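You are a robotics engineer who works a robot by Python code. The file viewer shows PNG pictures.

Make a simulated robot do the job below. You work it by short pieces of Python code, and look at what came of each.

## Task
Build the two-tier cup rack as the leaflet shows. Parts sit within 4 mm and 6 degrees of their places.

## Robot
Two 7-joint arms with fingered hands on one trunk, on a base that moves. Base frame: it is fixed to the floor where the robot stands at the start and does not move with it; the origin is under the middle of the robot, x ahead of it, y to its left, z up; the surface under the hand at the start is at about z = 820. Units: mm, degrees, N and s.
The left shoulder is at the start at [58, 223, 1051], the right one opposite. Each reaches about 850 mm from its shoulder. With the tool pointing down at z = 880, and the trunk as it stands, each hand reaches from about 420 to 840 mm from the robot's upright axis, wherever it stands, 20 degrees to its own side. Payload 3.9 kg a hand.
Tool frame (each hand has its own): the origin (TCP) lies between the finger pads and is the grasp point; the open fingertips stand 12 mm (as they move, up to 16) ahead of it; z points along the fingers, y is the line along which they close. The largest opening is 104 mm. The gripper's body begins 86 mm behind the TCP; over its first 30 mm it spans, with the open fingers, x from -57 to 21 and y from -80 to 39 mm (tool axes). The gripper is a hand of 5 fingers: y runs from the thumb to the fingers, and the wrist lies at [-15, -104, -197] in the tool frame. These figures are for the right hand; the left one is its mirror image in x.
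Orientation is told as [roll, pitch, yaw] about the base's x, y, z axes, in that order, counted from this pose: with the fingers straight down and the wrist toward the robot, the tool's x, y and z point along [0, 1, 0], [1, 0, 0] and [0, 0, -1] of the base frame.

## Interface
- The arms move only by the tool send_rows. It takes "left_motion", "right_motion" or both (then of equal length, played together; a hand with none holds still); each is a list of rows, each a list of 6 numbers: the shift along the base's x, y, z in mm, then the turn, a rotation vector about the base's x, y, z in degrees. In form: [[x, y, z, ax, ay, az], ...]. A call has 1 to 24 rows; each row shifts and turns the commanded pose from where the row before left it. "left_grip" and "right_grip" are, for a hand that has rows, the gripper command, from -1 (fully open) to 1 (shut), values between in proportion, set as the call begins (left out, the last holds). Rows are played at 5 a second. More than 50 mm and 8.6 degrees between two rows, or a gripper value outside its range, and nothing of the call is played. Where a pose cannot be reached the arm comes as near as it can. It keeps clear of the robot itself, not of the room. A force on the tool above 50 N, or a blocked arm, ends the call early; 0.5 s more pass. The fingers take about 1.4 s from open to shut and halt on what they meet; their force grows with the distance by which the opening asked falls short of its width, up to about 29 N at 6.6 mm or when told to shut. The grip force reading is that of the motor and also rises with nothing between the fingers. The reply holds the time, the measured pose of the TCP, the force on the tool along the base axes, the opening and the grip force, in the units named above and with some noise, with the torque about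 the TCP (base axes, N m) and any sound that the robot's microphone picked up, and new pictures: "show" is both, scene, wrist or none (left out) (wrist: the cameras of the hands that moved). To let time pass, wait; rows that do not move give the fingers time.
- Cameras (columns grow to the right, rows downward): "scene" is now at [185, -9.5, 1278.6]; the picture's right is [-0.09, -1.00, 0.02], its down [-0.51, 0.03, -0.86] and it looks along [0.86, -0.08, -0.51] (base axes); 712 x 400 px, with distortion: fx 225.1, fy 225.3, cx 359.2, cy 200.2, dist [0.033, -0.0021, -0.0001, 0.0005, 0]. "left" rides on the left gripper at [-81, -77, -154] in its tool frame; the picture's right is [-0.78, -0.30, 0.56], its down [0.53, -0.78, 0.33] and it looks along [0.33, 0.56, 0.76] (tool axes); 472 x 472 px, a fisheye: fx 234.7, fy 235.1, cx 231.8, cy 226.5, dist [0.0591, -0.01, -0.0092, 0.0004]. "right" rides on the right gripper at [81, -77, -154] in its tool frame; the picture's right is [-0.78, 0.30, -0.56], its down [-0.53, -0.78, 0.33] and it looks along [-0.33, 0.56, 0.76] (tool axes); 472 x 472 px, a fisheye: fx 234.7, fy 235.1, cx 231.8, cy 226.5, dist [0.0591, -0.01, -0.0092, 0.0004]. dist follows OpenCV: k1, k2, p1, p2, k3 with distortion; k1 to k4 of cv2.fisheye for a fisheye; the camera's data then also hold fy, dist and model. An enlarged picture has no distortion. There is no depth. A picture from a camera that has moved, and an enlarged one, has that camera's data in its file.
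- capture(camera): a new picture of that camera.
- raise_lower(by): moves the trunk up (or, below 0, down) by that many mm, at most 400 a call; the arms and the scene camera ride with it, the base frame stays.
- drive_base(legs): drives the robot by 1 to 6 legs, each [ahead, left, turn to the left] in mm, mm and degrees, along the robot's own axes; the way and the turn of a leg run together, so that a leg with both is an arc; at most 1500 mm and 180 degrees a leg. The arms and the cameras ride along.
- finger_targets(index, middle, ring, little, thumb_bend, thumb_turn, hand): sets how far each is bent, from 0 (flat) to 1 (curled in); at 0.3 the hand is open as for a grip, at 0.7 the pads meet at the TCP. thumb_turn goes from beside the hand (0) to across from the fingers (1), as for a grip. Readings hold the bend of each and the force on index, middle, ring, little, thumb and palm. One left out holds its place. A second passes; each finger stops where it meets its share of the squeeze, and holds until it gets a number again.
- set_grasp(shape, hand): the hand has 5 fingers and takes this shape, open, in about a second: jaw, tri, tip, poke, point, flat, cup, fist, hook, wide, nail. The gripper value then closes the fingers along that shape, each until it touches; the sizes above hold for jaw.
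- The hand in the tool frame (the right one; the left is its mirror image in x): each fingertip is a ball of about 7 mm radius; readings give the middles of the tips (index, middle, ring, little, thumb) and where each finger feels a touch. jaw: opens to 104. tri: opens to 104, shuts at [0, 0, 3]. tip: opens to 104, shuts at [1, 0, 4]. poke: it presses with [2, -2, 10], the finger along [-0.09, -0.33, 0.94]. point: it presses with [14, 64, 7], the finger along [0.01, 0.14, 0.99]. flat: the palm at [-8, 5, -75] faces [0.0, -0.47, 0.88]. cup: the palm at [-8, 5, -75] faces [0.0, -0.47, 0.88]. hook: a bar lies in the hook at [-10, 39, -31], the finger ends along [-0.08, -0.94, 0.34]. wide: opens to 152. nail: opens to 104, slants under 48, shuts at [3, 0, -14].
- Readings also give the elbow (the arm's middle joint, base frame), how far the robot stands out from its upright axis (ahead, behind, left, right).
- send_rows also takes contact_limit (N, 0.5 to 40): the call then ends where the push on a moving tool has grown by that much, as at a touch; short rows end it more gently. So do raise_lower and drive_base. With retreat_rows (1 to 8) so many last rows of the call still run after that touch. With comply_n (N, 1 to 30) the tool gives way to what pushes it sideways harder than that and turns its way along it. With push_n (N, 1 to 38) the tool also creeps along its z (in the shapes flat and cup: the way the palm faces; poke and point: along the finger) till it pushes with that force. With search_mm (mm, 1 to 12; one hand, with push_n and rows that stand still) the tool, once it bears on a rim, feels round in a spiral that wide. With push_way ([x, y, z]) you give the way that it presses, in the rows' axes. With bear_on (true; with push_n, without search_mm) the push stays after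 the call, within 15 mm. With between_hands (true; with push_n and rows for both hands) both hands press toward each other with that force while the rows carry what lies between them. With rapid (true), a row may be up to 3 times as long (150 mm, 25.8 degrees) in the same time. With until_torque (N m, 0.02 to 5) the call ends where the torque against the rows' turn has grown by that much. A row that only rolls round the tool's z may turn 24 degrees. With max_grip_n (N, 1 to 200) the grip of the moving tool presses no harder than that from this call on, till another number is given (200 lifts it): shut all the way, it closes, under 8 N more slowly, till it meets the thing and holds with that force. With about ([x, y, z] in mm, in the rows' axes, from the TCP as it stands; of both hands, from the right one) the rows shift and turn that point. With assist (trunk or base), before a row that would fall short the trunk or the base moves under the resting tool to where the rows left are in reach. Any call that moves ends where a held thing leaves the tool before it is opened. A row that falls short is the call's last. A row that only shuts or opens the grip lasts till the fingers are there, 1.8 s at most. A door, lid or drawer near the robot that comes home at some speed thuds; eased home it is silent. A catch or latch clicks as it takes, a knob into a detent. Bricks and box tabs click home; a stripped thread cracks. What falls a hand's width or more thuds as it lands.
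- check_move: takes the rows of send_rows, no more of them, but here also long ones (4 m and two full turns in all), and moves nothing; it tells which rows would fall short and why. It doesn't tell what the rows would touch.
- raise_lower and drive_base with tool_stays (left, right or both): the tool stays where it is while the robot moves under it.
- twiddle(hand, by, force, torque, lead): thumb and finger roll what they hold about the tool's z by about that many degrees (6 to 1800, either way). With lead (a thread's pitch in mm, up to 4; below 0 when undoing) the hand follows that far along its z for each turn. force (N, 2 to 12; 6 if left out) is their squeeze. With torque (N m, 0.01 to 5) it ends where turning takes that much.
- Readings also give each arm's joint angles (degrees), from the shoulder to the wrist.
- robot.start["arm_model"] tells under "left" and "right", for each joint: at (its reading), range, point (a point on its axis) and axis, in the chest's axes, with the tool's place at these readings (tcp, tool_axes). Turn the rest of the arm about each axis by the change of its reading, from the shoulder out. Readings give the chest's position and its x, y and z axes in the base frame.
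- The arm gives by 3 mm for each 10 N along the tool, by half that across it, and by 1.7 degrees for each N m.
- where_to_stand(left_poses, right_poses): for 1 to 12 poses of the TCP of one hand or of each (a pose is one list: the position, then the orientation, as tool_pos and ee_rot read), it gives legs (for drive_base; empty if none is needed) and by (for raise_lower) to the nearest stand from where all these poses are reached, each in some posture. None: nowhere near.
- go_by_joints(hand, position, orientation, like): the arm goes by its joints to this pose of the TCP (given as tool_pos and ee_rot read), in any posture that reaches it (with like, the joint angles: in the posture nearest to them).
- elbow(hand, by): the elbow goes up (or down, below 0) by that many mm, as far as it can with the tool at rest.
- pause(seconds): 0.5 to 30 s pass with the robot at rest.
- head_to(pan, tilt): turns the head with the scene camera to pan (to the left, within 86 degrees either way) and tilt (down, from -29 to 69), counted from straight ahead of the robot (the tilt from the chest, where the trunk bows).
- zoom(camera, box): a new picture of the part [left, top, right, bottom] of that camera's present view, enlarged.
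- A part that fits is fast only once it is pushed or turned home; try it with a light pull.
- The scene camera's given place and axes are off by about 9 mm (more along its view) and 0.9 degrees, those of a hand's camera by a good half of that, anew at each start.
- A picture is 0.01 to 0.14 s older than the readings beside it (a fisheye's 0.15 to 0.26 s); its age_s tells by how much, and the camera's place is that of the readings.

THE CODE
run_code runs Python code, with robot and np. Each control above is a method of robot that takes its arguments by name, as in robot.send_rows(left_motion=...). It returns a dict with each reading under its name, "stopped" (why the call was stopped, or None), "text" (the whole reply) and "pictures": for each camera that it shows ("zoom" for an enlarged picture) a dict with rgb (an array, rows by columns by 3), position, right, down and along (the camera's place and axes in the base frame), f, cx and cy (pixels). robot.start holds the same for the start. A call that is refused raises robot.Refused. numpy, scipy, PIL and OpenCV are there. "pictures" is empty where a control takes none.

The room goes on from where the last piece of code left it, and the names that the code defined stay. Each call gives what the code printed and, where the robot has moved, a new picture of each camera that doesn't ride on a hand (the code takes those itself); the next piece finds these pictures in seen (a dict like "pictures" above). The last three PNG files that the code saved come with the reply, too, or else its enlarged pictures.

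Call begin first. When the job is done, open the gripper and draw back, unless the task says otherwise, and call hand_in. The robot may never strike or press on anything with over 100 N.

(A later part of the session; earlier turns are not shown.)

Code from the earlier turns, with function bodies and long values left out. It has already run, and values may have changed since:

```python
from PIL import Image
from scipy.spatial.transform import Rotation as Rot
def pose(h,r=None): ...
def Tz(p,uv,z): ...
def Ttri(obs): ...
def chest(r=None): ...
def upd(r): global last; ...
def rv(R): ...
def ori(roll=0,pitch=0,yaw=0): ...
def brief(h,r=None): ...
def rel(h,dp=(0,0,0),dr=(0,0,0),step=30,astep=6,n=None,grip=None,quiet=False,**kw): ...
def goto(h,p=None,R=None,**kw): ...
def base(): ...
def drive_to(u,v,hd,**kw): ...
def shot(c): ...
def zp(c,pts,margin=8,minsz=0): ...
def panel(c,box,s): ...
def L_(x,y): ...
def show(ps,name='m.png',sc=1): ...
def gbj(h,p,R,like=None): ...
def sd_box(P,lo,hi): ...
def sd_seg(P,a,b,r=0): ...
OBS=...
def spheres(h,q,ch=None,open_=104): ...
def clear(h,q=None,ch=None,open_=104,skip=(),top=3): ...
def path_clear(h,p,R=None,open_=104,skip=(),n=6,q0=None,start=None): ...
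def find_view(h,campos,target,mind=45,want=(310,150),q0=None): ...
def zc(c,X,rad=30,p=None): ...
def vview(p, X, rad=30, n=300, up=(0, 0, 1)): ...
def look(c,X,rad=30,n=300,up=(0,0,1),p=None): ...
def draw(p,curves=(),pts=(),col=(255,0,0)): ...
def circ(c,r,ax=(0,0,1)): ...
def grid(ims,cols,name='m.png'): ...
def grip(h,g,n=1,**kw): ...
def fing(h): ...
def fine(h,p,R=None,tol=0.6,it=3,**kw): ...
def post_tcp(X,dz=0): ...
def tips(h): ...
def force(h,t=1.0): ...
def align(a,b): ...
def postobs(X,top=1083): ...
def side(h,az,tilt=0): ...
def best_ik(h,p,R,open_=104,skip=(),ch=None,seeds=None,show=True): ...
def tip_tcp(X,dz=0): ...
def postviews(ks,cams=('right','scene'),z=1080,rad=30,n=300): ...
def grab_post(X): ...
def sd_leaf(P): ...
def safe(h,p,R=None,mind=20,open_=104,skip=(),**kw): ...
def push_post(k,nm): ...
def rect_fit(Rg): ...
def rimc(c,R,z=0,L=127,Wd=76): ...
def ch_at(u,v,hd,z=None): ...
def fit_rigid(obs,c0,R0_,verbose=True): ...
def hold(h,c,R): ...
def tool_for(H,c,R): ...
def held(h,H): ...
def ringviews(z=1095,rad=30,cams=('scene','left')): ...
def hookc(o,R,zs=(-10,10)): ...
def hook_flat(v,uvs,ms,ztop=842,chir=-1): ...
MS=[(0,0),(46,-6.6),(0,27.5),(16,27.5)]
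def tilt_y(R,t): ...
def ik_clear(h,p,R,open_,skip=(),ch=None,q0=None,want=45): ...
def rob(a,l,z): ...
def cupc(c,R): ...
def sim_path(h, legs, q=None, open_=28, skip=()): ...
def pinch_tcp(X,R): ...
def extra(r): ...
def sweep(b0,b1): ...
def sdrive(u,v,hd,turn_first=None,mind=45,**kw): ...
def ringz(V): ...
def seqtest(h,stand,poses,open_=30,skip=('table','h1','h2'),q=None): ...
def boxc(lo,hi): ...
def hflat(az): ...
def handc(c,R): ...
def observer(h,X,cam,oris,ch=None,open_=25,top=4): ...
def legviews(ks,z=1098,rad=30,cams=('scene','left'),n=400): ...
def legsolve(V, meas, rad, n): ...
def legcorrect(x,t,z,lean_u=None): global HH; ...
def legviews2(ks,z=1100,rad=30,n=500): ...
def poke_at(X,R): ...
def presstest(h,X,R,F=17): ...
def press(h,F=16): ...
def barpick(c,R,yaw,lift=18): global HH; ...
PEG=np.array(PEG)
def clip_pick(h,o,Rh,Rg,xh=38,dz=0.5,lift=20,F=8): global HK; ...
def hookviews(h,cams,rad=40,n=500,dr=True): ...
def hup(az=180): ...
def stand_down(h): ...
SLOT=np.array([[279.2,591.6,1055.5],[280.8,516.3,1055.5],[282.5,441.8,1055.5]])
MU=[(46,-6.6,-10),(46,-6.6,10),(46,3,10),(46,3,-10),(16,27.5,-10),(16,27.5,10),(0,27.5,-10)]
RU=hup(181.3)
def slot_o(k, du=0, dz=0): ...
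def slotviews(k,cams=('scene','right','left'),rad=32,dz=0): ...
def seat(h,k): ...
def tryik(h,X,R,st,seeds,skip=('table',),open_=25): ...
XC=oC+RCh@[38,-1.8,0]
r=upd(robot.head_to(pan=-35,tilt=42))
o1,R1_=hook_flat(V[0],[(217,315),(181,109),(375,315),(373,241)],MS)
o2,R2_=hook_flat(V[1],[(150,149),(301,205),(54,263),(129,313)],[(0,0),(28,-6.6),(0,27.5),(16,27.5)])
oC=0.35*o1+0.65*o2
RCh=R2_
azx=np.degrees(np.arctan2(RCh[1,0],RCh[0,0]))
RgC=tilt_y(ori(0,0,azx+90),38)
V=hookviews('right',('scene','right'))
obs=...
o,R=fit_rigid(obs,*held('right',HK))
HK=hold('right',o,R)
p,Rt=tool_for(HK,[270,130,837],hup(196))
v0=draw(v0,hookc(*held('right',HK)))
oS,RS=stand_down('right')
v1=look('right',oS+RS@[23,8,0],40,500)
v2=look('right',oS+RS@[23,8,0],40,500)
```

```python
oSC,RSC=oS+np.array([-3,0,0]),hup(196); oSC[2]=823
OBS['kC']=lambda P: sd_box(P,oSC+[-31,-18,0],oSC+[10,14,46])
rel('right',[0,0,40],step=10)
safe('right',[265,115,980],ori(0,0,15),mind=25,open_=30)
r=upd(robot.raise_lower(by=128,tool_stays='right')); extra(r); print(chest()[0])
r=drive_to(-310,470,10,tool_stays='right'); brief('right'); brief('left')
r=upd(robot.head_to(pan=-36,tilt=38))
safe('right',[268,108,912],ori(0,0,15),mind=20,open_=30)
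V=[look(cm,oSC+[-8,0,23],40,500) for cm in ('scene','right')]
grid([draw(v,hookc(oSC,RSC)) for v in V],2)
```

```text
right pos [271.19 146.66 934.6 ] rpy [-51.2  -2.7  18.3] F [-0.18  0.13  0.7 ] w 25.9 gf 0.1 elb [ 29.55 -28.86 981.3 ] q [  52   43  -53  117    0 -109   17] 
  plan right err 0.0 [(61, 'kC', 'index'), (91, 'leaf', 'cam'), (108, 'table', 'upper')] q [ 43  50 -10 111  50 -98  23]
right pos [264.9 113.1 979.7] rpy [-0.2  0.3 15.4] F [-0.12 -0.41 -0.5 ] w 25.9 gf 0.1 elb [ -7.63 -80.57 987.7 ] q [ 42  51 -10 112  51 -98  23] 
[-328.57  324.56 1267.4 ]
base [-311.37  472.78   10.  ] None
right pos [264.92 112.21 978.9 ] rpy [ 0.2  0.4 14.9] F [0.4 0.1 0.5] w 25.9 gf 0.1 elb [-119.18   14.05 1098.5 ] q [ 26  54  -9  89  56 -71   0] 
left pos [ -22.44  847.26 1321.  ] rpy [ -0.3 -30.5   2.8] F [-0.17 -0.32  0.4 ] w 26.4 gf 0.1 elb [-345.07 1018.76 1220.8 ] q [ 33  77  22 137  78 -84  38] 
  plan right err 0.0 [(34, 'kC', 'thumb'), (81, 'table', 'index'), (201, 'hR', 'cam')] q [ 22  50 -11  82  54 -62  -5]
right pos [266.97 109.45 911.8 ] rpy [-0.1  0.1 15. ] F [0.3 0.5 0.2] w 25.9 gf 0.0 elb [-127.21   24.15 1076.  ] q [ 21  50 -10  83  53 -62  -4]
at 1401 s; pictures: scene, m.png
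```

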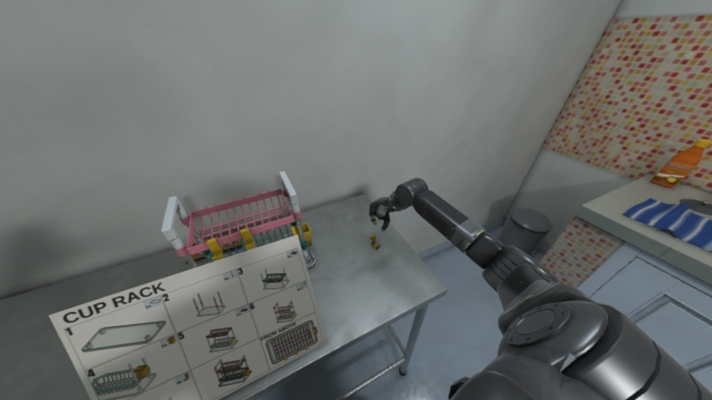

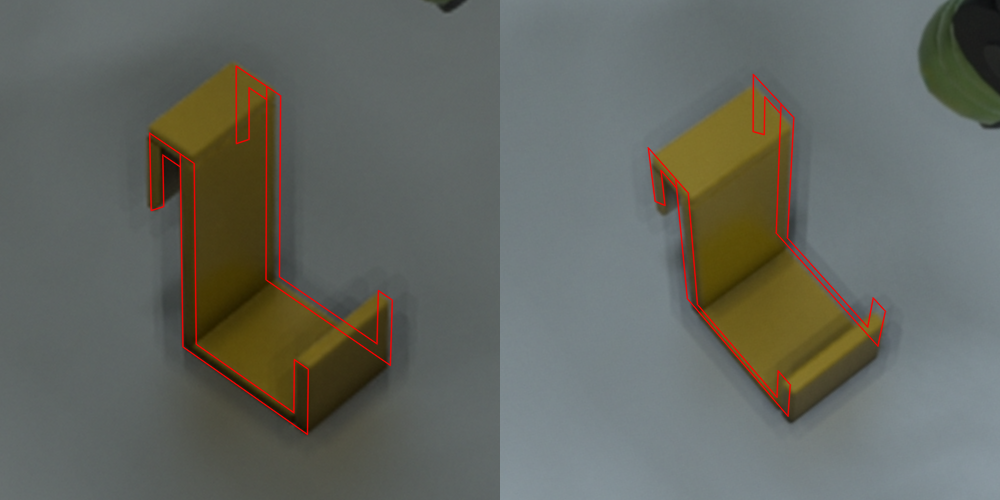

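```python
obs=[(V[0],m,uv) for m,uv in zip(MU,[(147,127),(231,63),(275,91),(192,159),(309,369),(390,298),(308,435)])]+[(V[1],m,uv) for m,uv in zip(MU,[(153,157),(254,85),(294,126),(193,200),(292,391),(383,321),(291,423)])]
o,R=fit_rigid(obs,oSC,RSC); az=np.degrees(np.arctan2(R[1,1],R[0,1])); print(az)
o2=np.mean([Tz(V[1],uv,868)[0] for uv in [(153,157),(254,85),(294,126),(193,200)]],0); print('top by hand cam',o2,'fit',o+R@[46,-1.8,0])
RSC=hup(az); oSC=0.5*(o2+o+R@[46,-1.8,0])-RSC@[46,-1.8,0]; oSC[2]=822.5; print(oSC)
Rg=tilt_y(ori(0,0,az+180),-18)
grip('right',0.45)
safe('right',pinch_tcp(oSC+RSC@[38,-1.8,0],Rg)+[0,0,45],Rg,mind=15,open_=28)
clip_pick('right',oSC,RSC,Rg,xh=38,dz=0,lift=30,F=8)
del OBS['kC']
safe('right',[270,170,1190],ori(0,0,5),mind=25,open_=10)
safe('right',[270,442,1195],ori(0,0,1.3),mind=25,open_=10); fing('right')
r=upd(robot.head_to(pan=-14,tilt=32))
oris=[(r_,p_,y_) for r_ in (-30,0,20) for p_ in (-20,-40,-60) for y_ in (-30,-50,-70,-90)]
for cam in ([170,820,1200],[150,830,1200]): print(cam); ob=observer('left',[280,442,1050],cam,oris)
```

```text
fit [264.86 131.87 826.07] rpy [-157.63  -88.96  -94.99] res [ 0.59  0.73  0.7   0.2   0.95  0.39  0.7   0.4   0.25 -0.13  0.41  0.09  0.02 -0.12 -1.13 -0.38 -0.56 -0.99 -0.22 -0.63 -0.83 -0.02 -0.23  0.36  0.31 -0.64
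 -0.75  0.36]
-162.61699686589964
top by hand cam [267.76 130.39 868.  ] fit [266.5  131.57 872.07]
[265.41 130.45 822.5 ]
  plan right err 0.0 [(29, 'kC', 'index'), (76, 'table', 'index'), (139, 'leaf', 'cam')] q [ 21  48 -18  93  30 -64   4]
right pos [266.94 132.35 908.6 ] rpy [-18.1  -0.1  17.3] F [-0.23  0.22  0.8 ] w 28.2 gf 0.0 elb [-127.24   32.88 1066.1 ] q [ 21  48 -18  93  30 -64   4] 
right pos [265.93 130.22 888.1 ] rpy [-17.6   0.3  17.3] F [ 0.55 -0.39 -0.7 ] w 28.2 gf 0.0 elb [-133.65   36.58 1060.3 ] q [ 20  47 -18  91  30 -61   4] 
right pos [267.3  132.32 864.4 ] rpy [-17.9  -0.1  17.8] F [-0.54 -0.06 -0.2 ] w 28.2 gf 0.0 elb [-133.59   45.36 1051.1 ] q [ 19  46 -19  88  28 -58   4] 
right pos [265.94 131.25 862.3 ] rpy [-18.3   0.3  17.3] F [-0.07 -0.72  1.1 ] w 28.2 gf 0.0 elb [-132.68   47.89 1049.1 ] q [ 19  45 -20  88  27 -58   4] 
right tip w 7.2 gf 8.3 tips [[0.3, 10.1, 4.0], [-7.8, -2.3, -58.3], [-24.9, -4.7, -65.1], [-36.4, -4.9, -69.4], [0.1, -10.1, 2.5]] ff [7.2, 0.0, 0.2, 0.0, 7.2, 0.0] [('right_touch', [[1.2, 5.5, 4.1], None, None, None, [0.6, -4.1, 2.9]])]
right fingers w 5.1 gf 6.9 tips [[0.3, 10.1, 4.0], [-7.8, -2.3, -58.3], [-25.0, -4.4, -64.7], [-35.9, -7.6, -69.7], [0.1, -10.1, 2.5]] ff [7.2, 0.1, 0.0, 0.1, 7.2, 0.0] [('right_touch', [[1.7, 5.8, 3.7], None, None, None, [-0.1, -3.8, 2.5]])]
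right pos [267.35 132.01 893.2 ] rpy [-18.3   0.2  17.3] F [ 0.72 -0.07  0.5 ] w 5.1 gf 7.4 elb [-130.49   40.21 1061.9 ] q [ 20  47 -19  92  29 -62   4] 
right fingers w 5.1 gf 7.4 tips [[0.3, 10.1, 4.0], [-7.8, -2.3, -58.3], [-25.0, -4.4, -64.7], [-35.9, -7.6, -69.7], [0.1, -10.1, 2.5]] ff [7.2, 0.0, 0.0, 0.1, 7.2, 0.0] [('right_touch', [[1.0, 6.4, 4.9], None, None, None, [0.1, -4.1, 2.6]])]
  plan right err 0.0 [(111, 'table', 'index'), (135, 'leaf', 'cam'), (151, 'hR', 'cam')] q [  59   45  -14   93   46 -104   16]
right pos [ 271.07  169.52 1189.6 ] rpy [0.2 0.1 5.3] F [0.2 0.9 0.4] w 5.1 gf 7.3 elb [ -21.05   63.38 1161.7 ] q [  59   46  -14   93   47 -104   16] 
  plan right err 0.0 [(62, 'hR', 'index'), (96, 'sFR', 'index'), (120, 'leaf', 'thumb')] q [  72   14  -36   88   27 -112   41]
right pos [ 270.28  440.17 1194.9 ] rpy [0. 0. 1.] F [-1.03  0.02  0.2 ] w 5.0 gf 7.4 elb [  54.49  211.56 1202.7 ] q [  76   20  -44   89   36 -109   48] 
right fingers w 5.0 gf 7.4 tips [[0.3, 10.1, 4.0], [-7.8, -2.3, -58.3], [-25.0, -4.4, -64.7], [-35.9, -7.6, -69.7], [0.1, -10.1, 2.5]] ff [7.1, 0.0, 0.0, 0.1, 7.2, 0.1] [('right_touch', [[0.4, 5.5, 4.2], None, None, None, [0.2, -3.8, 3.0]])]
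[170, 820, 1200]
(np.float64(64.73939313726991), (20, -60, -90), array([ 299.,  680., 1208.]), 36, (62, 'hL', 'thumb'), array([ 73,   7,  12,  25,  89, -94, -92]))
(np.float64(62.64483695008341), (20, -20, -70), array([ 329.,  758., 1116.]), 38, (57, 'hL', 'index'), array([ 69,  16, -15,  44,  73, -79, -80]))
(np.float64(61.2014275107821), (-30, -20, -30), array([ 281.,  748., 1063.]), 35, (54, 'hL', 'index'), array([ 60,  17,  -9,  45,  76, -81, -38]))
(np.float64(50.96481163939556), (0, -60, -70), array([ 305.,  686., 1190.]), 35, (46, 'hL', 'thumb'), array([ 72,   7,  12,  25,  88, -91, -84]))
[150, 830, 1200]
(np.float64(73.64458949414882), (20, -20, -70), array([ 309.,  768., 1116.]), 36, (67, 'hL', 'index'), array([ 65,  19, -16,  52,  75, -80, -76]))
(np.float64(72.91737734525655), (20, -40, -70), array([ 317.,  748., 1160.]), 38, (67, 'hL', 'index'), array([ 62,  16,  -4,  51,  84, -78, -78]))
(np.float64(68.2890374472707), (20, -60, -90), array([ 279.,  690., 1208.]), 34, (65, 'hL', 'thumb'), array([ 67,   8,  10,  38,  93, -94, -84]))
(np.float64(58.39152275404996), (0, -60, -70), array([ 285.,  696., 1190.]), 33, (51, 'hL', 'thumb'), array([ 65,   8,  10,  38,  92, -91, -77]))
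at 1419 s; pictures: scene
```

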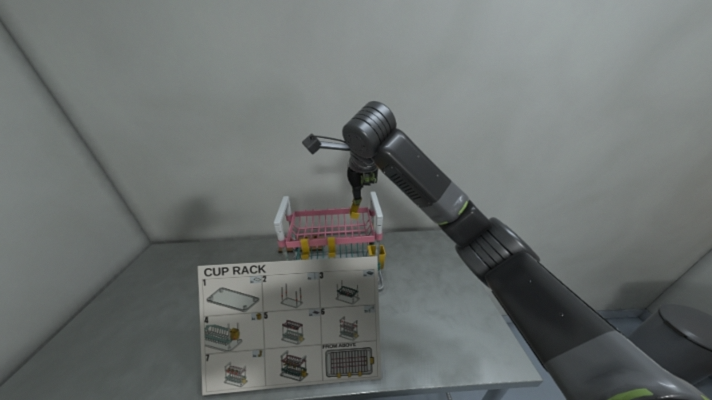

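```python
safe('left',[240,830,1260],ori(0,-30,-40),mind=40,open_=25)
safe('left',[305,780,1125],ori(20,-22,-70),mind=40,open_=25)
p,Rt=tool_for(HK,slot_o(2,-6,35),RU); print(p)
safe('right',[272,446,1135],tilt_y(ori(0,0,1.3),-10),mind=10,open_=10,skip=('hooks',),step=15)
safe('right',p,Rt,mind=10,open_=10,step=10,skip=('hooks',),contact_limit=4); fine('right',p,Rt,it=2); fing('right')
o,R=held('right',HK)
V=[look(cm,o+R@[18,8,0],45,600) for cm in ('scene','right','left')]
grid([draw(v,hookc(o,R),PEG[4:]) for v in V],3)
Image.fromarray(look('scene',[285,430,1100],110,600)['rgb']).save('s.png')
```

```text
plan left err 0.0 [(159, 'leaf', 'thumb'), (199, 'hL', 'index'), (229, 'sFL', 'index')] q [ 68  37 -19  72  86 -77 -32]
left pos [ 239.37  828.56 1259.3 ] rpy [ -0.1 -30.1 -39.9] F [ 0.88  0.47 -0.9 ] w 26.4 gf 0.1 elb [-139.29  941.19 1192.8 ] q [ 69  41 -25  74  91 -73 -31] 
  plan left err 0.0 [(80, 'hL', 'index'), (95, 'sFL', 'index'), (100, 'leaf', 'thumb2')] q [ 68  27 -30  52  92 -74 -76]
left pos [ 306.45  777.95 1125.6 ] rpy [ 19.8 -21.9 -69.9] F [ 0.87 -0.56  0.1 ] w 26.4 gf 0.2 elb [ -87.7   876.72 1169.7 ] q [ 68  27 -30  53  91 -74 -76] 
[ 275.54  442.88 1087.7 ]
  plan right err 0.0 [(26, 'hR', 'ring'), (55, 'sFR', 'ring'), (61, 'pink', 'index')] q [  73   18  -52   87   30 -108   47]
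right pos [ 272.53  447.39 1135.3 ] rpy [-10.1  -0.2   1.4] F [ 0.18 -0.13  0.6 ] w 5.0 gf 7.1 elb [  52.75  227.08 1184.9 ] q [  73   18  -52   88   29 -108   47] 
  plan right err 0.0 [(10, 'hR', 'little'), (13, 'pink', 'index'), (26, 'sFR', 'ring')] q [  71   16  -58   84   25 -107   46]
right pos [ 275.99  442.21 1088.6 ] rpy [-18.5   0.1   1.4] F [ 0.33 -0.62 -0.9 ] w 5.0 gf 7.2 elb [  48.79  227.91 1171.6 ] q [  71   17  -59   85   25 -107   46] 
right pos [ 274.88  443.65 1087.  ] rpy [-18.7   0.1   1.4] F [1.31 1.16 0.4 ] w 5.0 gf 7.1 elb [  47.83  230.34 1174.1 ] q [  71   17  -59   85   25 -107   46] 
right fingers w 5.0 gf 7.1 tips [[0.3, 10.1, 4.0], [-7.8, -2.3, -58.3], [-25.0, -4.4, -64.7], [-35.9, -7.6, -69.7], [0.1, -10.1, 2.5]] ff [7.1, 0.0, 0.1, 0.0, 7.1, 0.0] [('right_touch', [[1.2, 5.6, 3.3], None, None, None, [-0.1, -4.0, 2.9]])]
at 1429 s; pictures: scene, m.png, s.png
```

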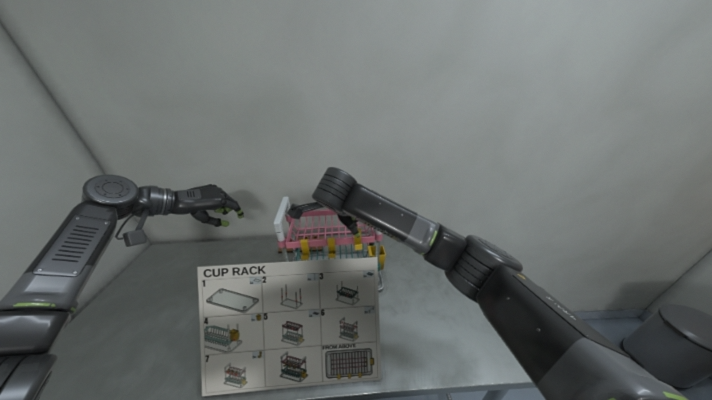

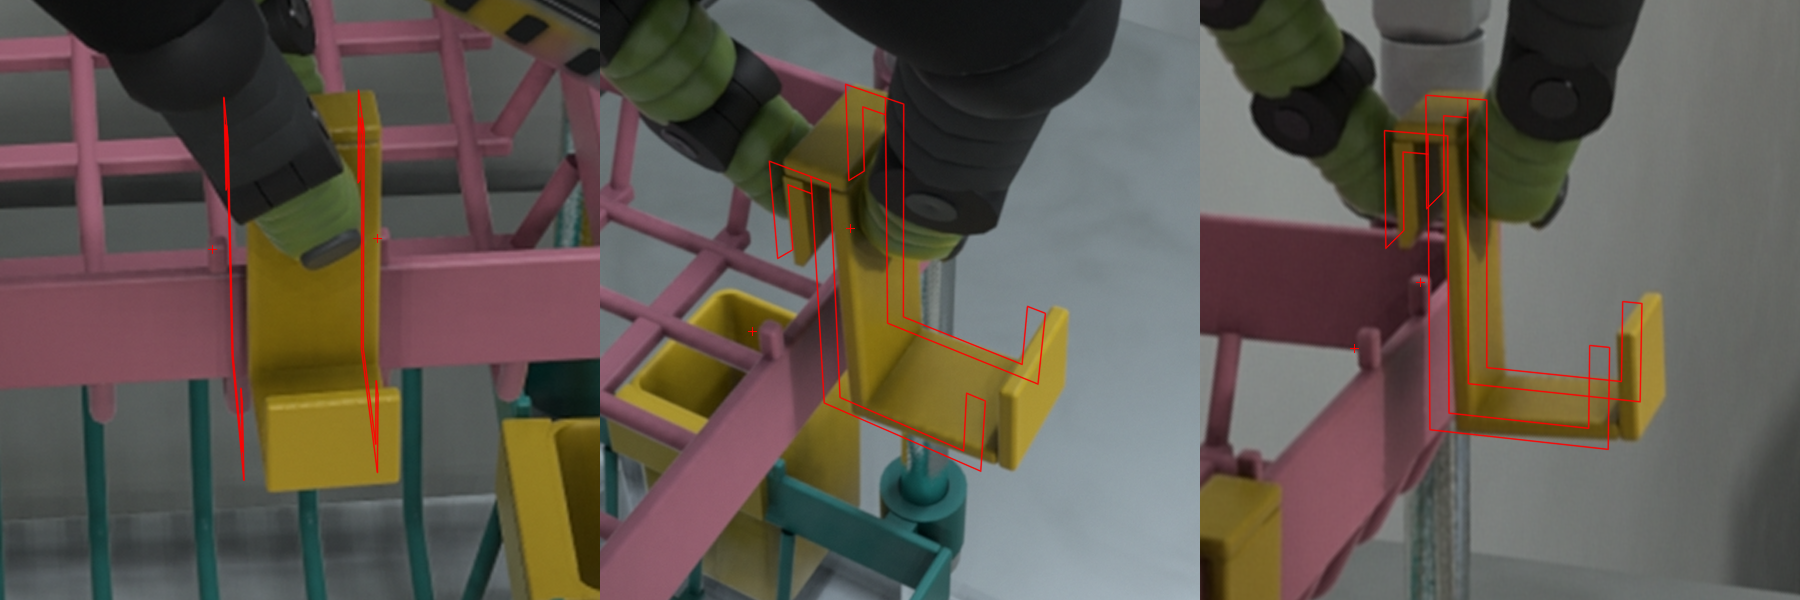

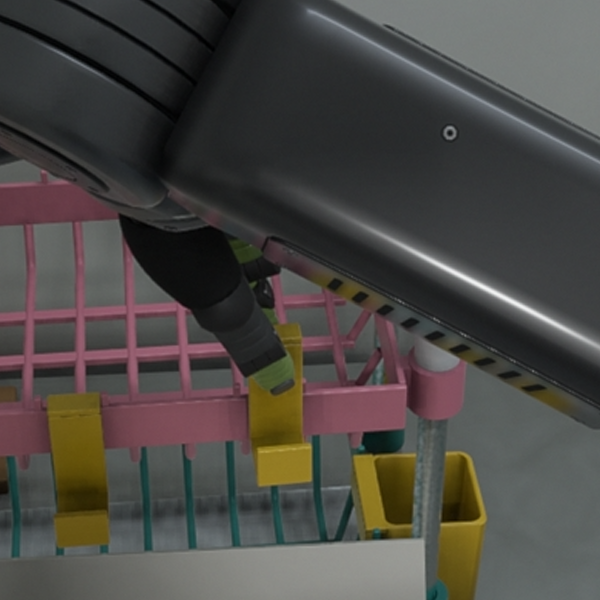

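```python
obs=[(V[0],m,uv) for m,uv in [((16,27.5,-10),(266,403)),((16,27.5,10),(400,394)),((0,27.5,-10),(268,492)),((0,27.5,10),(400,482)),((46,3,10),(381,130)),((46,-6.6,10),(373,90))]]
obs+=[(V[1],m,uv) for m,uv in [((46,-6.6,-10),(183,160)),((46,3,-10),(246,178)),((46,-6.6,10),(259,85)),((16,27.5,-10),(415,401)),((16,27.5,10),(470,311)),((0,27.5,-10),(415,472)),((28,-6.6,-10),(196,265))]]
obs+=[(V[2],m,uv) for m,uv in [((46,-6.6,-10),(192,123)),((46,3,-10),(259,126)),((16,27.5,-10),(438,333)),((16,27.5,10),(462,294)),((0,27.5,-10),(438,442)),((28,-6.6,-10),(200,247)),((0,0,-10),(255,433))]]
o,R=fit_rigid(obs,*held('right',HK)); print('err',rv(R@RU.T)); HK=hold('right',o,R)
a,e=Ttri([(V[0],(218,240)),(V[1],(170,325)),(V[2],(168,331))]); print(a,e)
SLOT[2]=a+np.array([0.3,-12.55,-5.8]); print(SLOT[2])
r=upd(robot.elbow(hand='right',by=50)); brief('right')
p,Rt=tool_for(HK,slot_o(2,-0.3,23),RU); print(p-pose('right')[0])
goto('right',p+[-3,0,0],Rt,step=3,astep=1,quiet=True); fine('right',p,Rt,tol=0.5,it=3); print(held('right',HK)[0]-slot_o(2))
print(clear('right',open_=10,skip=('hooks','pink')))
V=slotviews(2,dz=3)
```

```text
fit [ 270.53  440.72 1046.46] rpy [100.02 -86.99  -6.41] res [-0.61  0.74 -0.37  0.66 -0.89 -0.19 -0.65 -0.14 -0.26  0.72 -0.3   1.01  0.35 -0.03  0.19 -0.06 -0.45 -0.18 -0.28 -1.64 -0.48 -1.33 -0.51 -1.26  0.24 -0.75
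  0.78  1.24  0.29  0.95 -0.6   0.19 -0.26 -0.22 -0.06 -0.73  0.66  0.4   0.4  -0.51]
err [0.4  2.99 2.31]
[ 282.39  454.03 1062.05] [0.7, 0.9, 0.3]
[ 282.69  441.48 1056.25]
right pos [ 274.96  443.92 1087.5 ] rpy [-18.6   0.1   1.4] F [-0.37  0.26 -0.7 ] w 5.0 gf 7.1 elb [  57.86  211.21 1225.1 ] q [  81   21  -74   85   38 -101   56] 
[  7.88   0.64 -10.55]
right pos [ 283.05  444.29 1076.7 ] rpy [-19.1  -3.   -0.9] F [0.53 0.28 0.7 ] w 5.0 gf 6.8 elb [  62.6   217.39 1215.4 ] q [  80   20  -76   84   34 -101   59] 
[-0.01 -0.27 22.75]
[(12, 'hR', 'little'), (25, 'sFR', 'ring'), (65, 'leaf', 'thumb2')]
at 1433 s; pictures: scene, m.png
```

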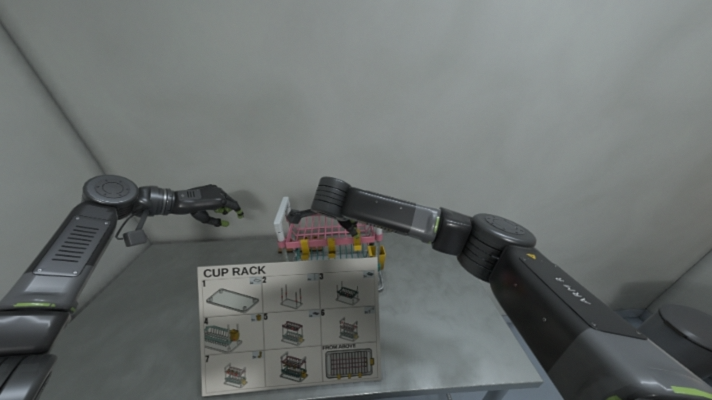

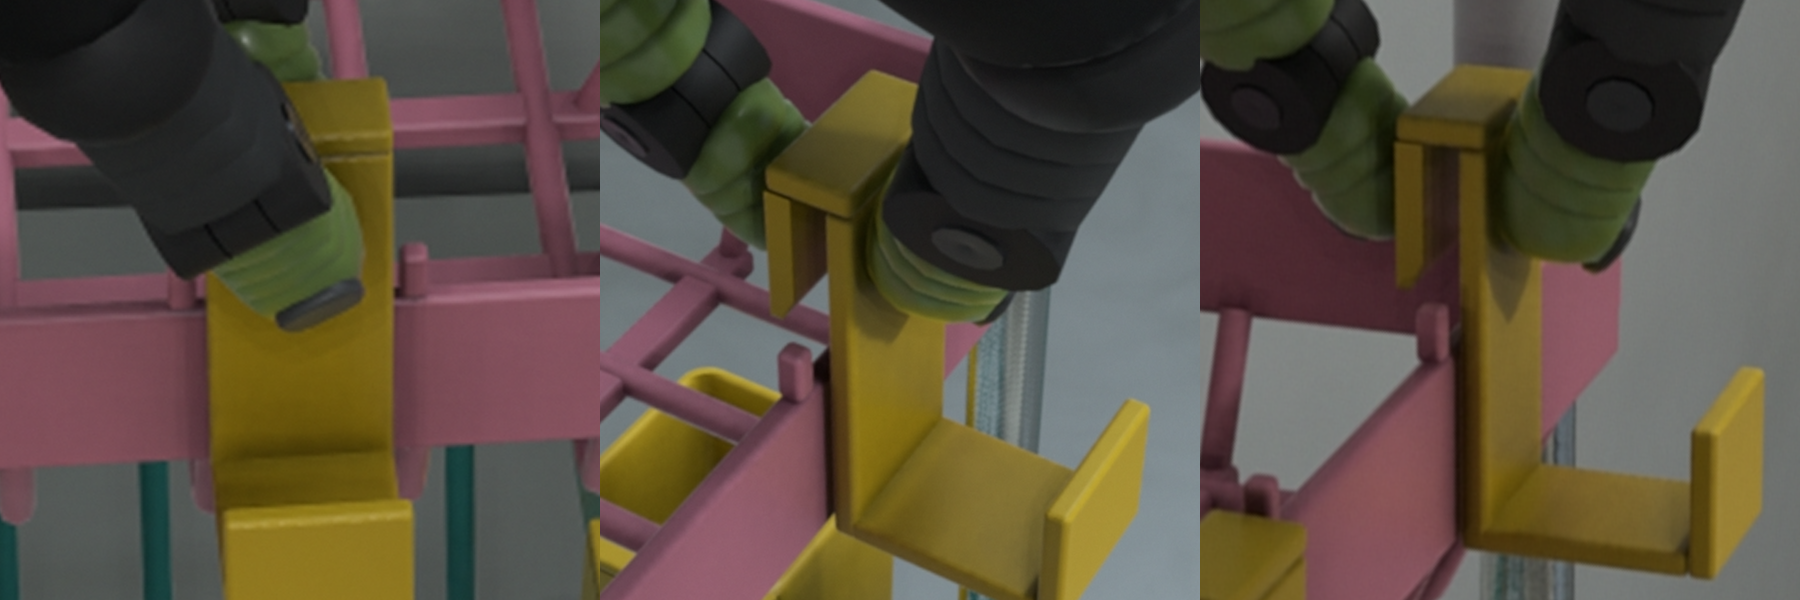

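```python
r=rel('right',[0,0,-13],step=1.5,contact_limit=2.5); print(held('right',HK)[0]-slot_o(2),force('right',0.5)); fing('right')
V=slotviews(2,dz=0)
```

```text
right pos [ 282.86  444.42 1064.7 ] rpy [-19.1  -3.   -0.9] F [-0.05  0.31  0.4 ] w 5.0 gf 7.3 elb [  58.98  215.67 1210.9 ] q [  78   20  -76   84   34 -100   60] 
[-0.19 -0.14 10.75] [-0.58  0.03  0.7 ]
right fingers w 5.0 gf 6.8 tips [[0.3, 10.1, 4.0], [-7.8, -2.3, -58.3], [-25.0, -4.4, -64.7], [-35.9, -7.6, -69.7], [0.1, -10.1, 2.5]] ff [7.1, 0.1, 0.0, 0.0, 7.1, 0.1] [('right_touch', [[0.7, 6.1, 3.9], None, None, None, [0.9, -3.9, 2.7]])]
at 1435 s; pictures: scene, m.png
```

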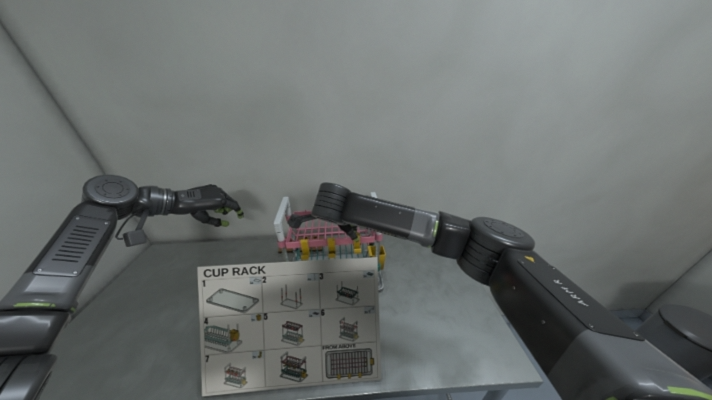

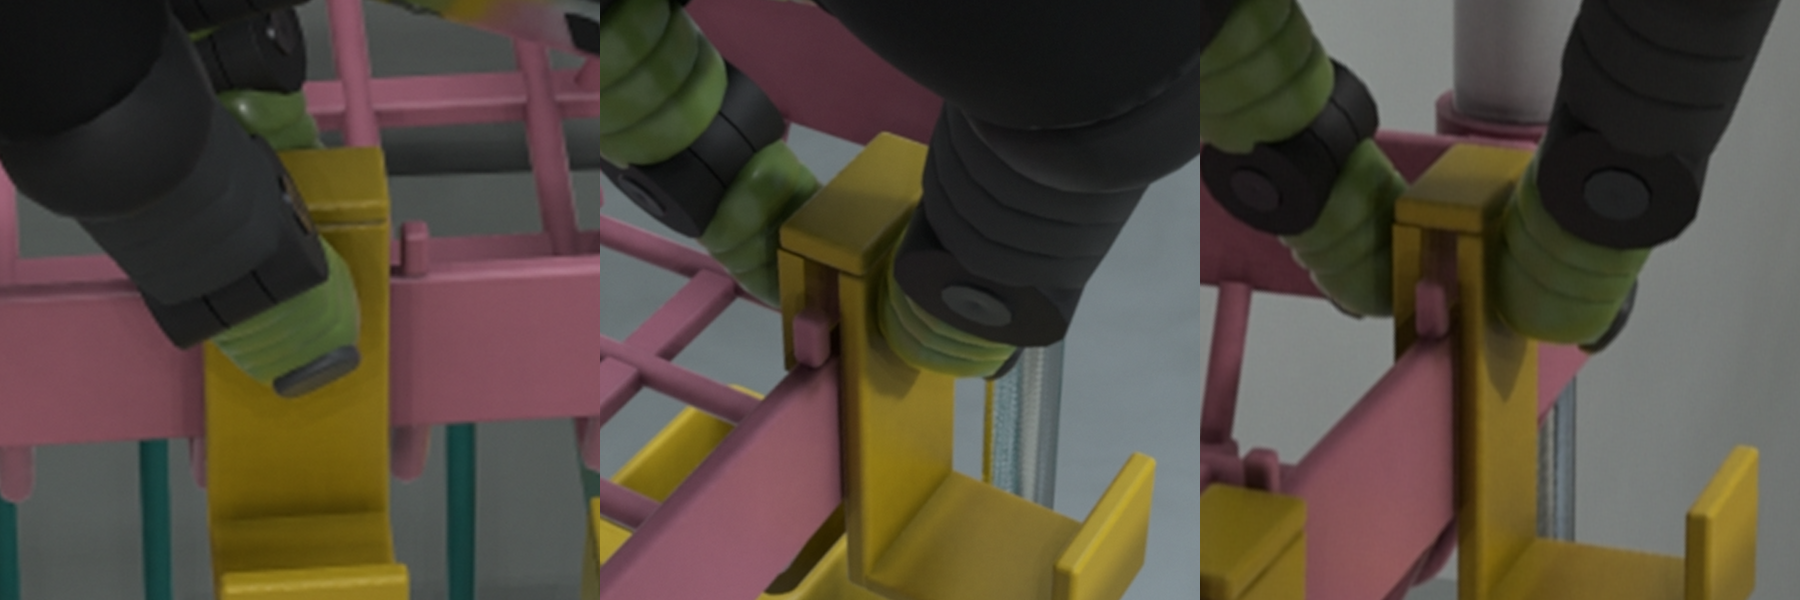

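```python
seat('right',2)
V=slotviews(2,dz=-5)
```

```text
[0.17 1.3  2.15] [-0.69 -0.83 -0.4 ]
   [0.74 0.24 1.35] [ 0.18 -0.13 -0.4 ]
   [-0.48  0.61  0.95] [ 0.64 -0.56  0.4 ]
   [ 1.23  0.17 -0.25] [-1.04  0.24 -0.1 ]
   [ 0.2  -1.29 -0.75] [ 1.03 -0.02  1.2 ]
   [ 0.26 -1.14 -1.25] [-0.93 -0.16  4.1 ]
at 1443 s; pictures: scene, m.png
```

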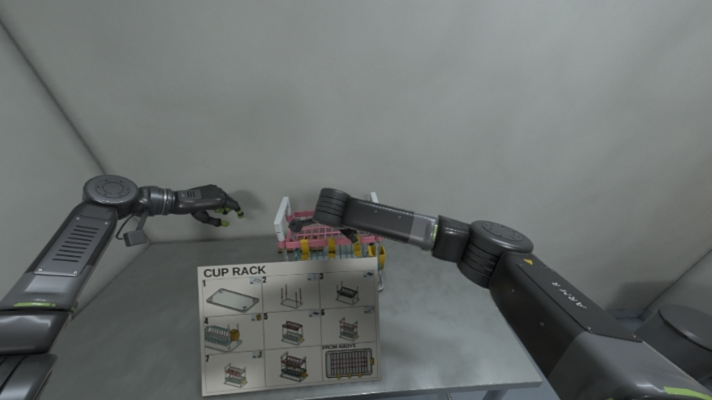

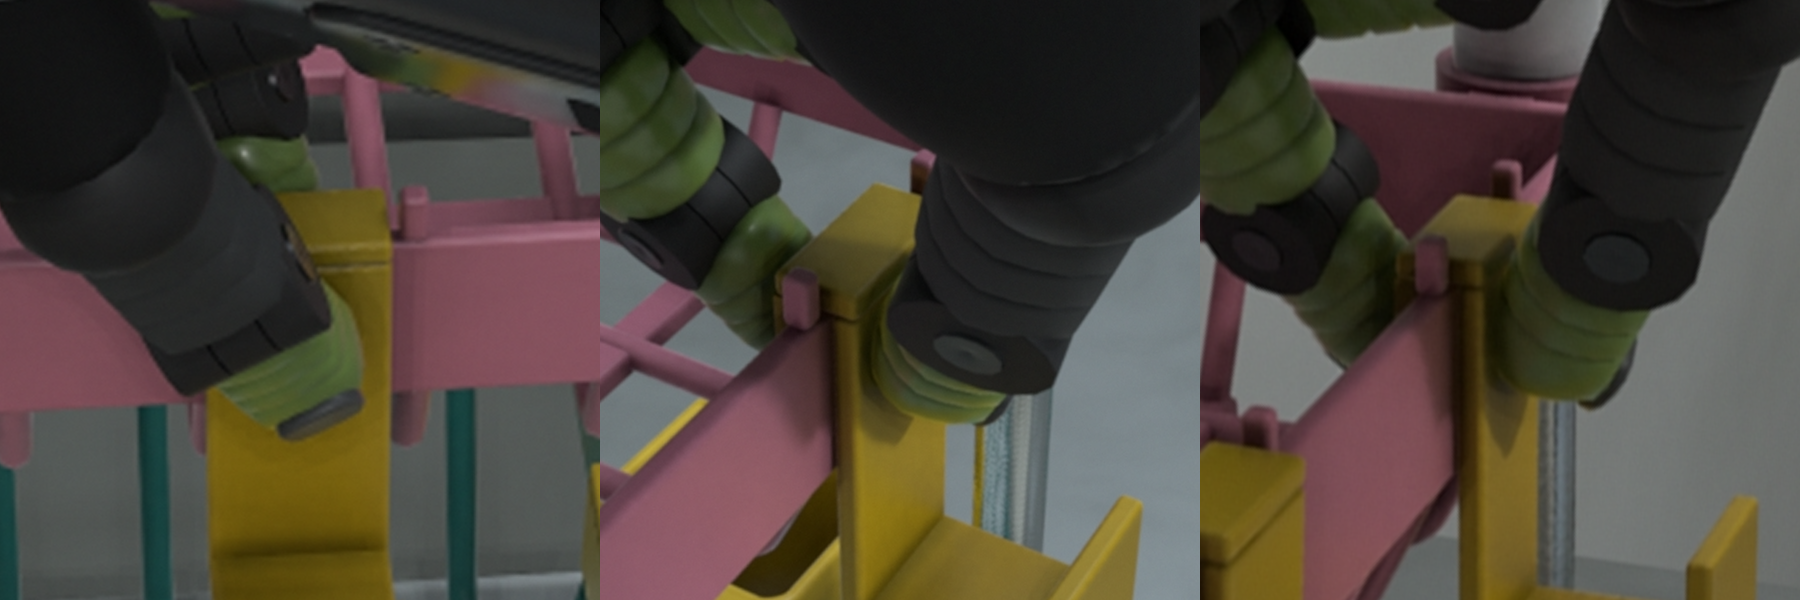

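```python
rel('right',[0,0,1.2],step=1,quiet=True)
grip('right',0.5); fing('right')
r=rel('right',[0,4,35],step=6,contact_limit=3); extra(r)
safe('right',[272,452,1140],tilt_y(ori(0,0,1.3),-10),mind=8,open_=28,skip=('hooks',),step=12,contact_limit=4)
safe('right',[265,450,1200],ori(0,0,3),mind=20,open_=28)
safe('right',[250,200,1190],ori(0,-10,25),mind=30,open_=28)
V=[look('scene',SLOT[k]+[-3,0,-18],40,500) for k in range(3)]+[look('left',SLOT[k]+[-3,0,-18],40,500) for k in range(3)]
grid(V,3)
oris=[(r_,p_,y_) for r_ in (-20,0,25) for p_ in (-10,-30,-50) for y_ in (10,30,50,70)]
for cam in ([170,130,1080],[200,100,1050]): print(cam); ob=observer('right',[355,400,950],cam,oris)
```

```text
right tip w 27.5 gf 0.1 tips [[0.4, 20.0, 4.4], [-8.9, -3.8, -49.0], [-25.4, -6.9, -56.8], [-35.9, -8.0, -63.1], [0.1, -19.6, 2.9]] ff [0.0, 0.1, 0.1, 0.0, 0.0, 0.1] []
right pos [ 282.44  448.39 1085.7 ] rpy [-19.1  -3.   -1. ] F [ 0.19 -0.35 -0.2 ] w 27.7 gf 0.1 elb [  57.19  221.97 1219.9 ] q [  80   19  -75   84   35 -101   59] 
  plan right err 0.0 [(16, 'hR', 'little'), (21, 'pink', 'index'), (34, 'sFR', 'ring')] q [  83   22  -67   87   43 -101   57]
right pos [ 272.71  452.14 1142.1 ] rpy [-10.2  -0.2   1.3] F [-0.9  0.2  0.2] w 27.7 gf 0.0 elb [  58.69  204.17 1241.2 ] q [  83   22  -67   87   42 -102   56] 
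  plan right err 0.0 [(41, 'hR', 'ring'), (71, 'sFR', 'ring'), (78, 'hooks', 'index')] q [  84   25  -59   89   49 -101   56]
right pos [ 266.18  449.09 1199.9 ] rpy [-0.1  0.3  3.1] F [ 0.85  0.11 -0.4 ] w 27.7 gf 0.1 elb [  54.77  181.42 1258.4 ] q [  86   26  -59   89   50 -101   56] 
  plan right err 0.0 [(67, 'hR', 'ring'), (99, 'sFR', 'index'), (115, 'leaf', 'thumb')] q [ 67  71 -43 102  77 -70  13]
right pos [ 246.29  199.23 1190.1 ] rpy [  0.3 -10.   24.7] F [ 0.03 -0.89 -0.2 ] w 27.7 gf 0.1 elb [ -98.09  -27.63 1231.7 ] q [ 65  71 -41 104  77 -70  13] 
[170, 130, 1080]
(np.float64(104.05309421838004), (-20, -30, 70), array([ 334.,  204., 1017.]), 21, (136, 'hR', 'index'), array([ 35,  49, -18,  68, 109, -56, -83]))
(np.float64(103.75433208040351), (25, -30, 30), array([307., 200., 968.]), 22, (127, 'table', 'thumb'), array([ 28,  43,  -8,  63, 107, -57, -51]))
(np.float64(102.73873929879599), (0, -30, 50), array([324., 188., 985.]), 24, (143, 'cup', 'index'), array([ 32,  47, -13,  65, 104, -56, -66]))
(np.float64(102.40805586473412), (-20, -10, 70), array([324., 176., 978.]), 25, (144, 'cup', 'index'), array([ 42,  54, -33,  70,  95, -56, -74]))
[200, 100, 1050]
(np.float64(101.13383838122186), (-20, -30, 70), array([364., 174., 987.]), 27, (146, 'table', 'thumb'), array([ 43,  42, -13,  48, 105, -65, -95]))
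(np.float64(99.72737009932011), (25, -30, 30), array([337., 170., 938.]), 30, (97, 'table', 'thumb'), array([ 40,  39, -10,  39, 108, -64, -66]))
(np.float64(98.94686614386103), (0, -30, 50), array([354., 158., 955.]), 32, (114, 'table', 'thumb'), array([ 42,  42, -14,  43, 105, -63, -80]))
(np.float64(98.74885498040177), (25, -50, 30), array([362., 184., 997.]), 32, (146, 'table', 'wrist'), array([ 62,  50, -90,  35,  24,  61,  74]))
at 1453 s; pictures: scene, m.png
```

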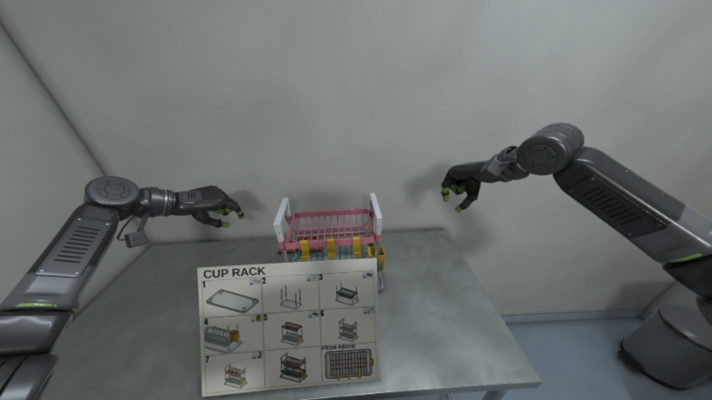

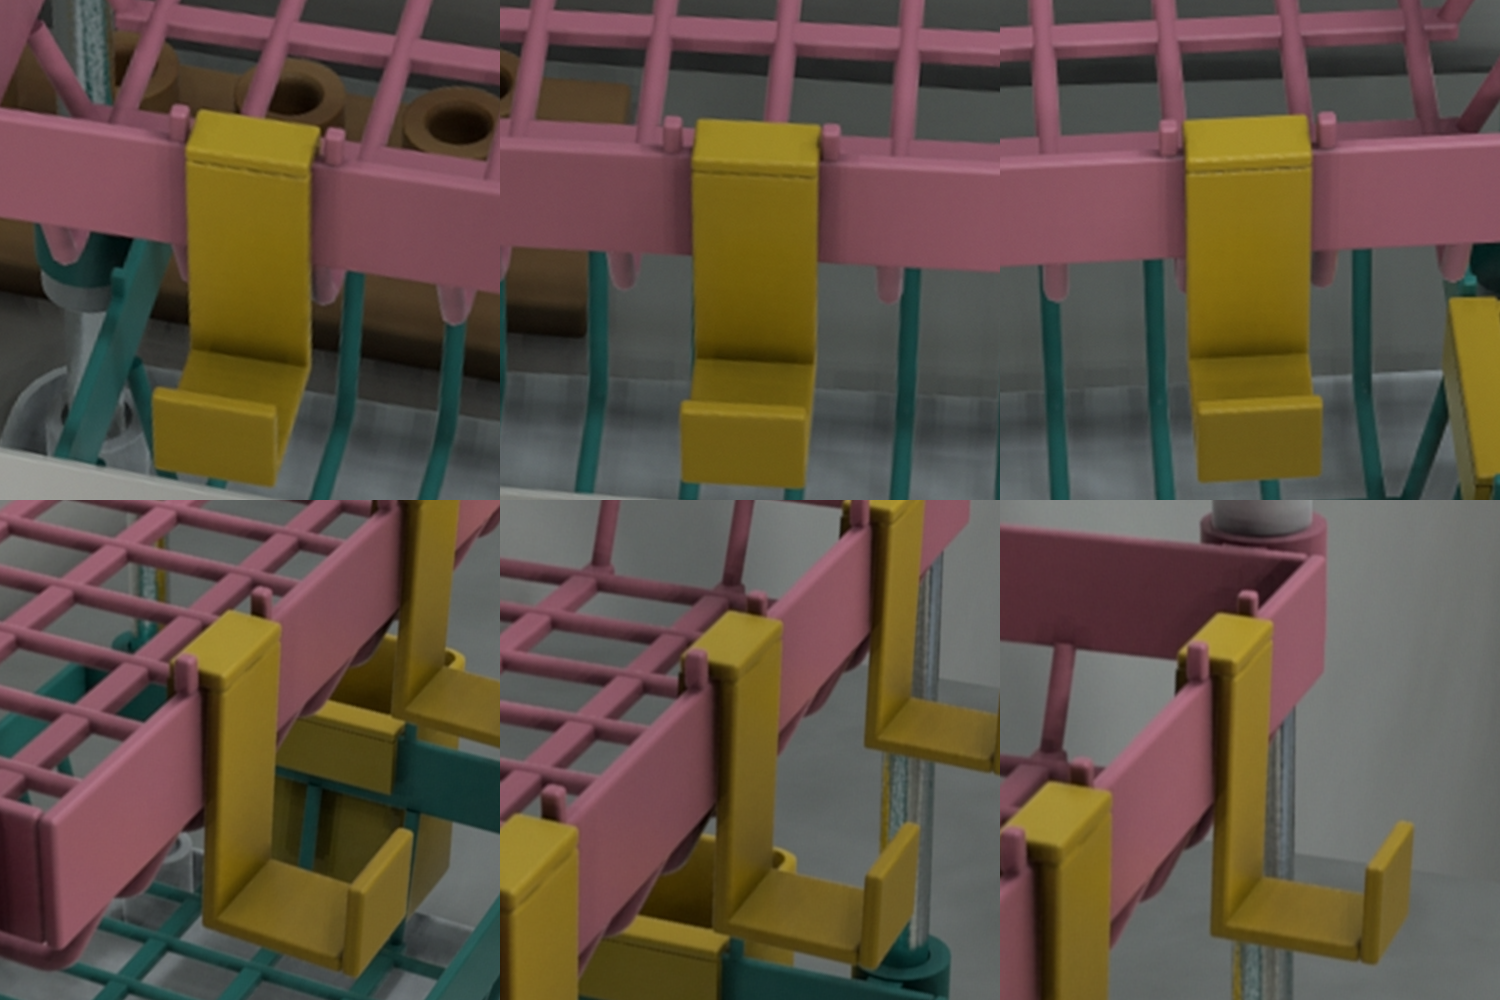

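```python
safe('right',[300,170,1100],ori(0,-30,45),mind=40,open_=28)
safe('right',[324,180,990],ori(0,-30,50),mind=40,open_=28)
A=[look('right',[350,470,965],200,800),look('left',[350,540,965],200,800)]
grid(A,2,'a.png')
B=[look('right',[357,355,890],75,600),look('right',[297,375,890],60,600),look('right',[420,378,890],60,600),look('left',[291,658,890],60,600),look('left',[414,661,890],60,600),look('left',[352,660,1075],85,600)]
grid(B,3,'b.png')
z=robot.zoom(camera='scene',box=[270,335,385,400]); Image.fromarray(z['pictures']['zoom']['rgb']).resize((1424,800)).save('c.png')
```

```text
plan right err 0.0 [(156, 'hR', 'index'), (172, 'sFR', 'index'), (191, 'pink', 'index')] q [ 38  68 -29  83 115 -44 -48]
right pos [ 300.25  172.23 1099.7 ] rpy [ -0.1 -30.2  45.4] F [ 0.26  0.14 -0.5 ] w 27.7 gf 0.1 elb [-117.88  -27.12 1187.4 ] q [ 41  70 -34  83 118 -42 -49] 
  plan right err 0.0 [(149, 'table', 'thumb'), (151, 'cup', 'index'), (161, 'hR', 'index')] q [ 38  56 -32  65 122 -48 -70]
right pos [326.13 180.89 990.1 ] rpy [  0.3 -29.8  49.5] F [-0.62 -0.33  0.  ] w 27.7 gf 0.0 elb [ -89.01   13.21 1131.6 ] q [ 38  56 -33  66 122 -47 -70]
at 1457 s; pictures: scene, a.png, b.png, c.png
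```

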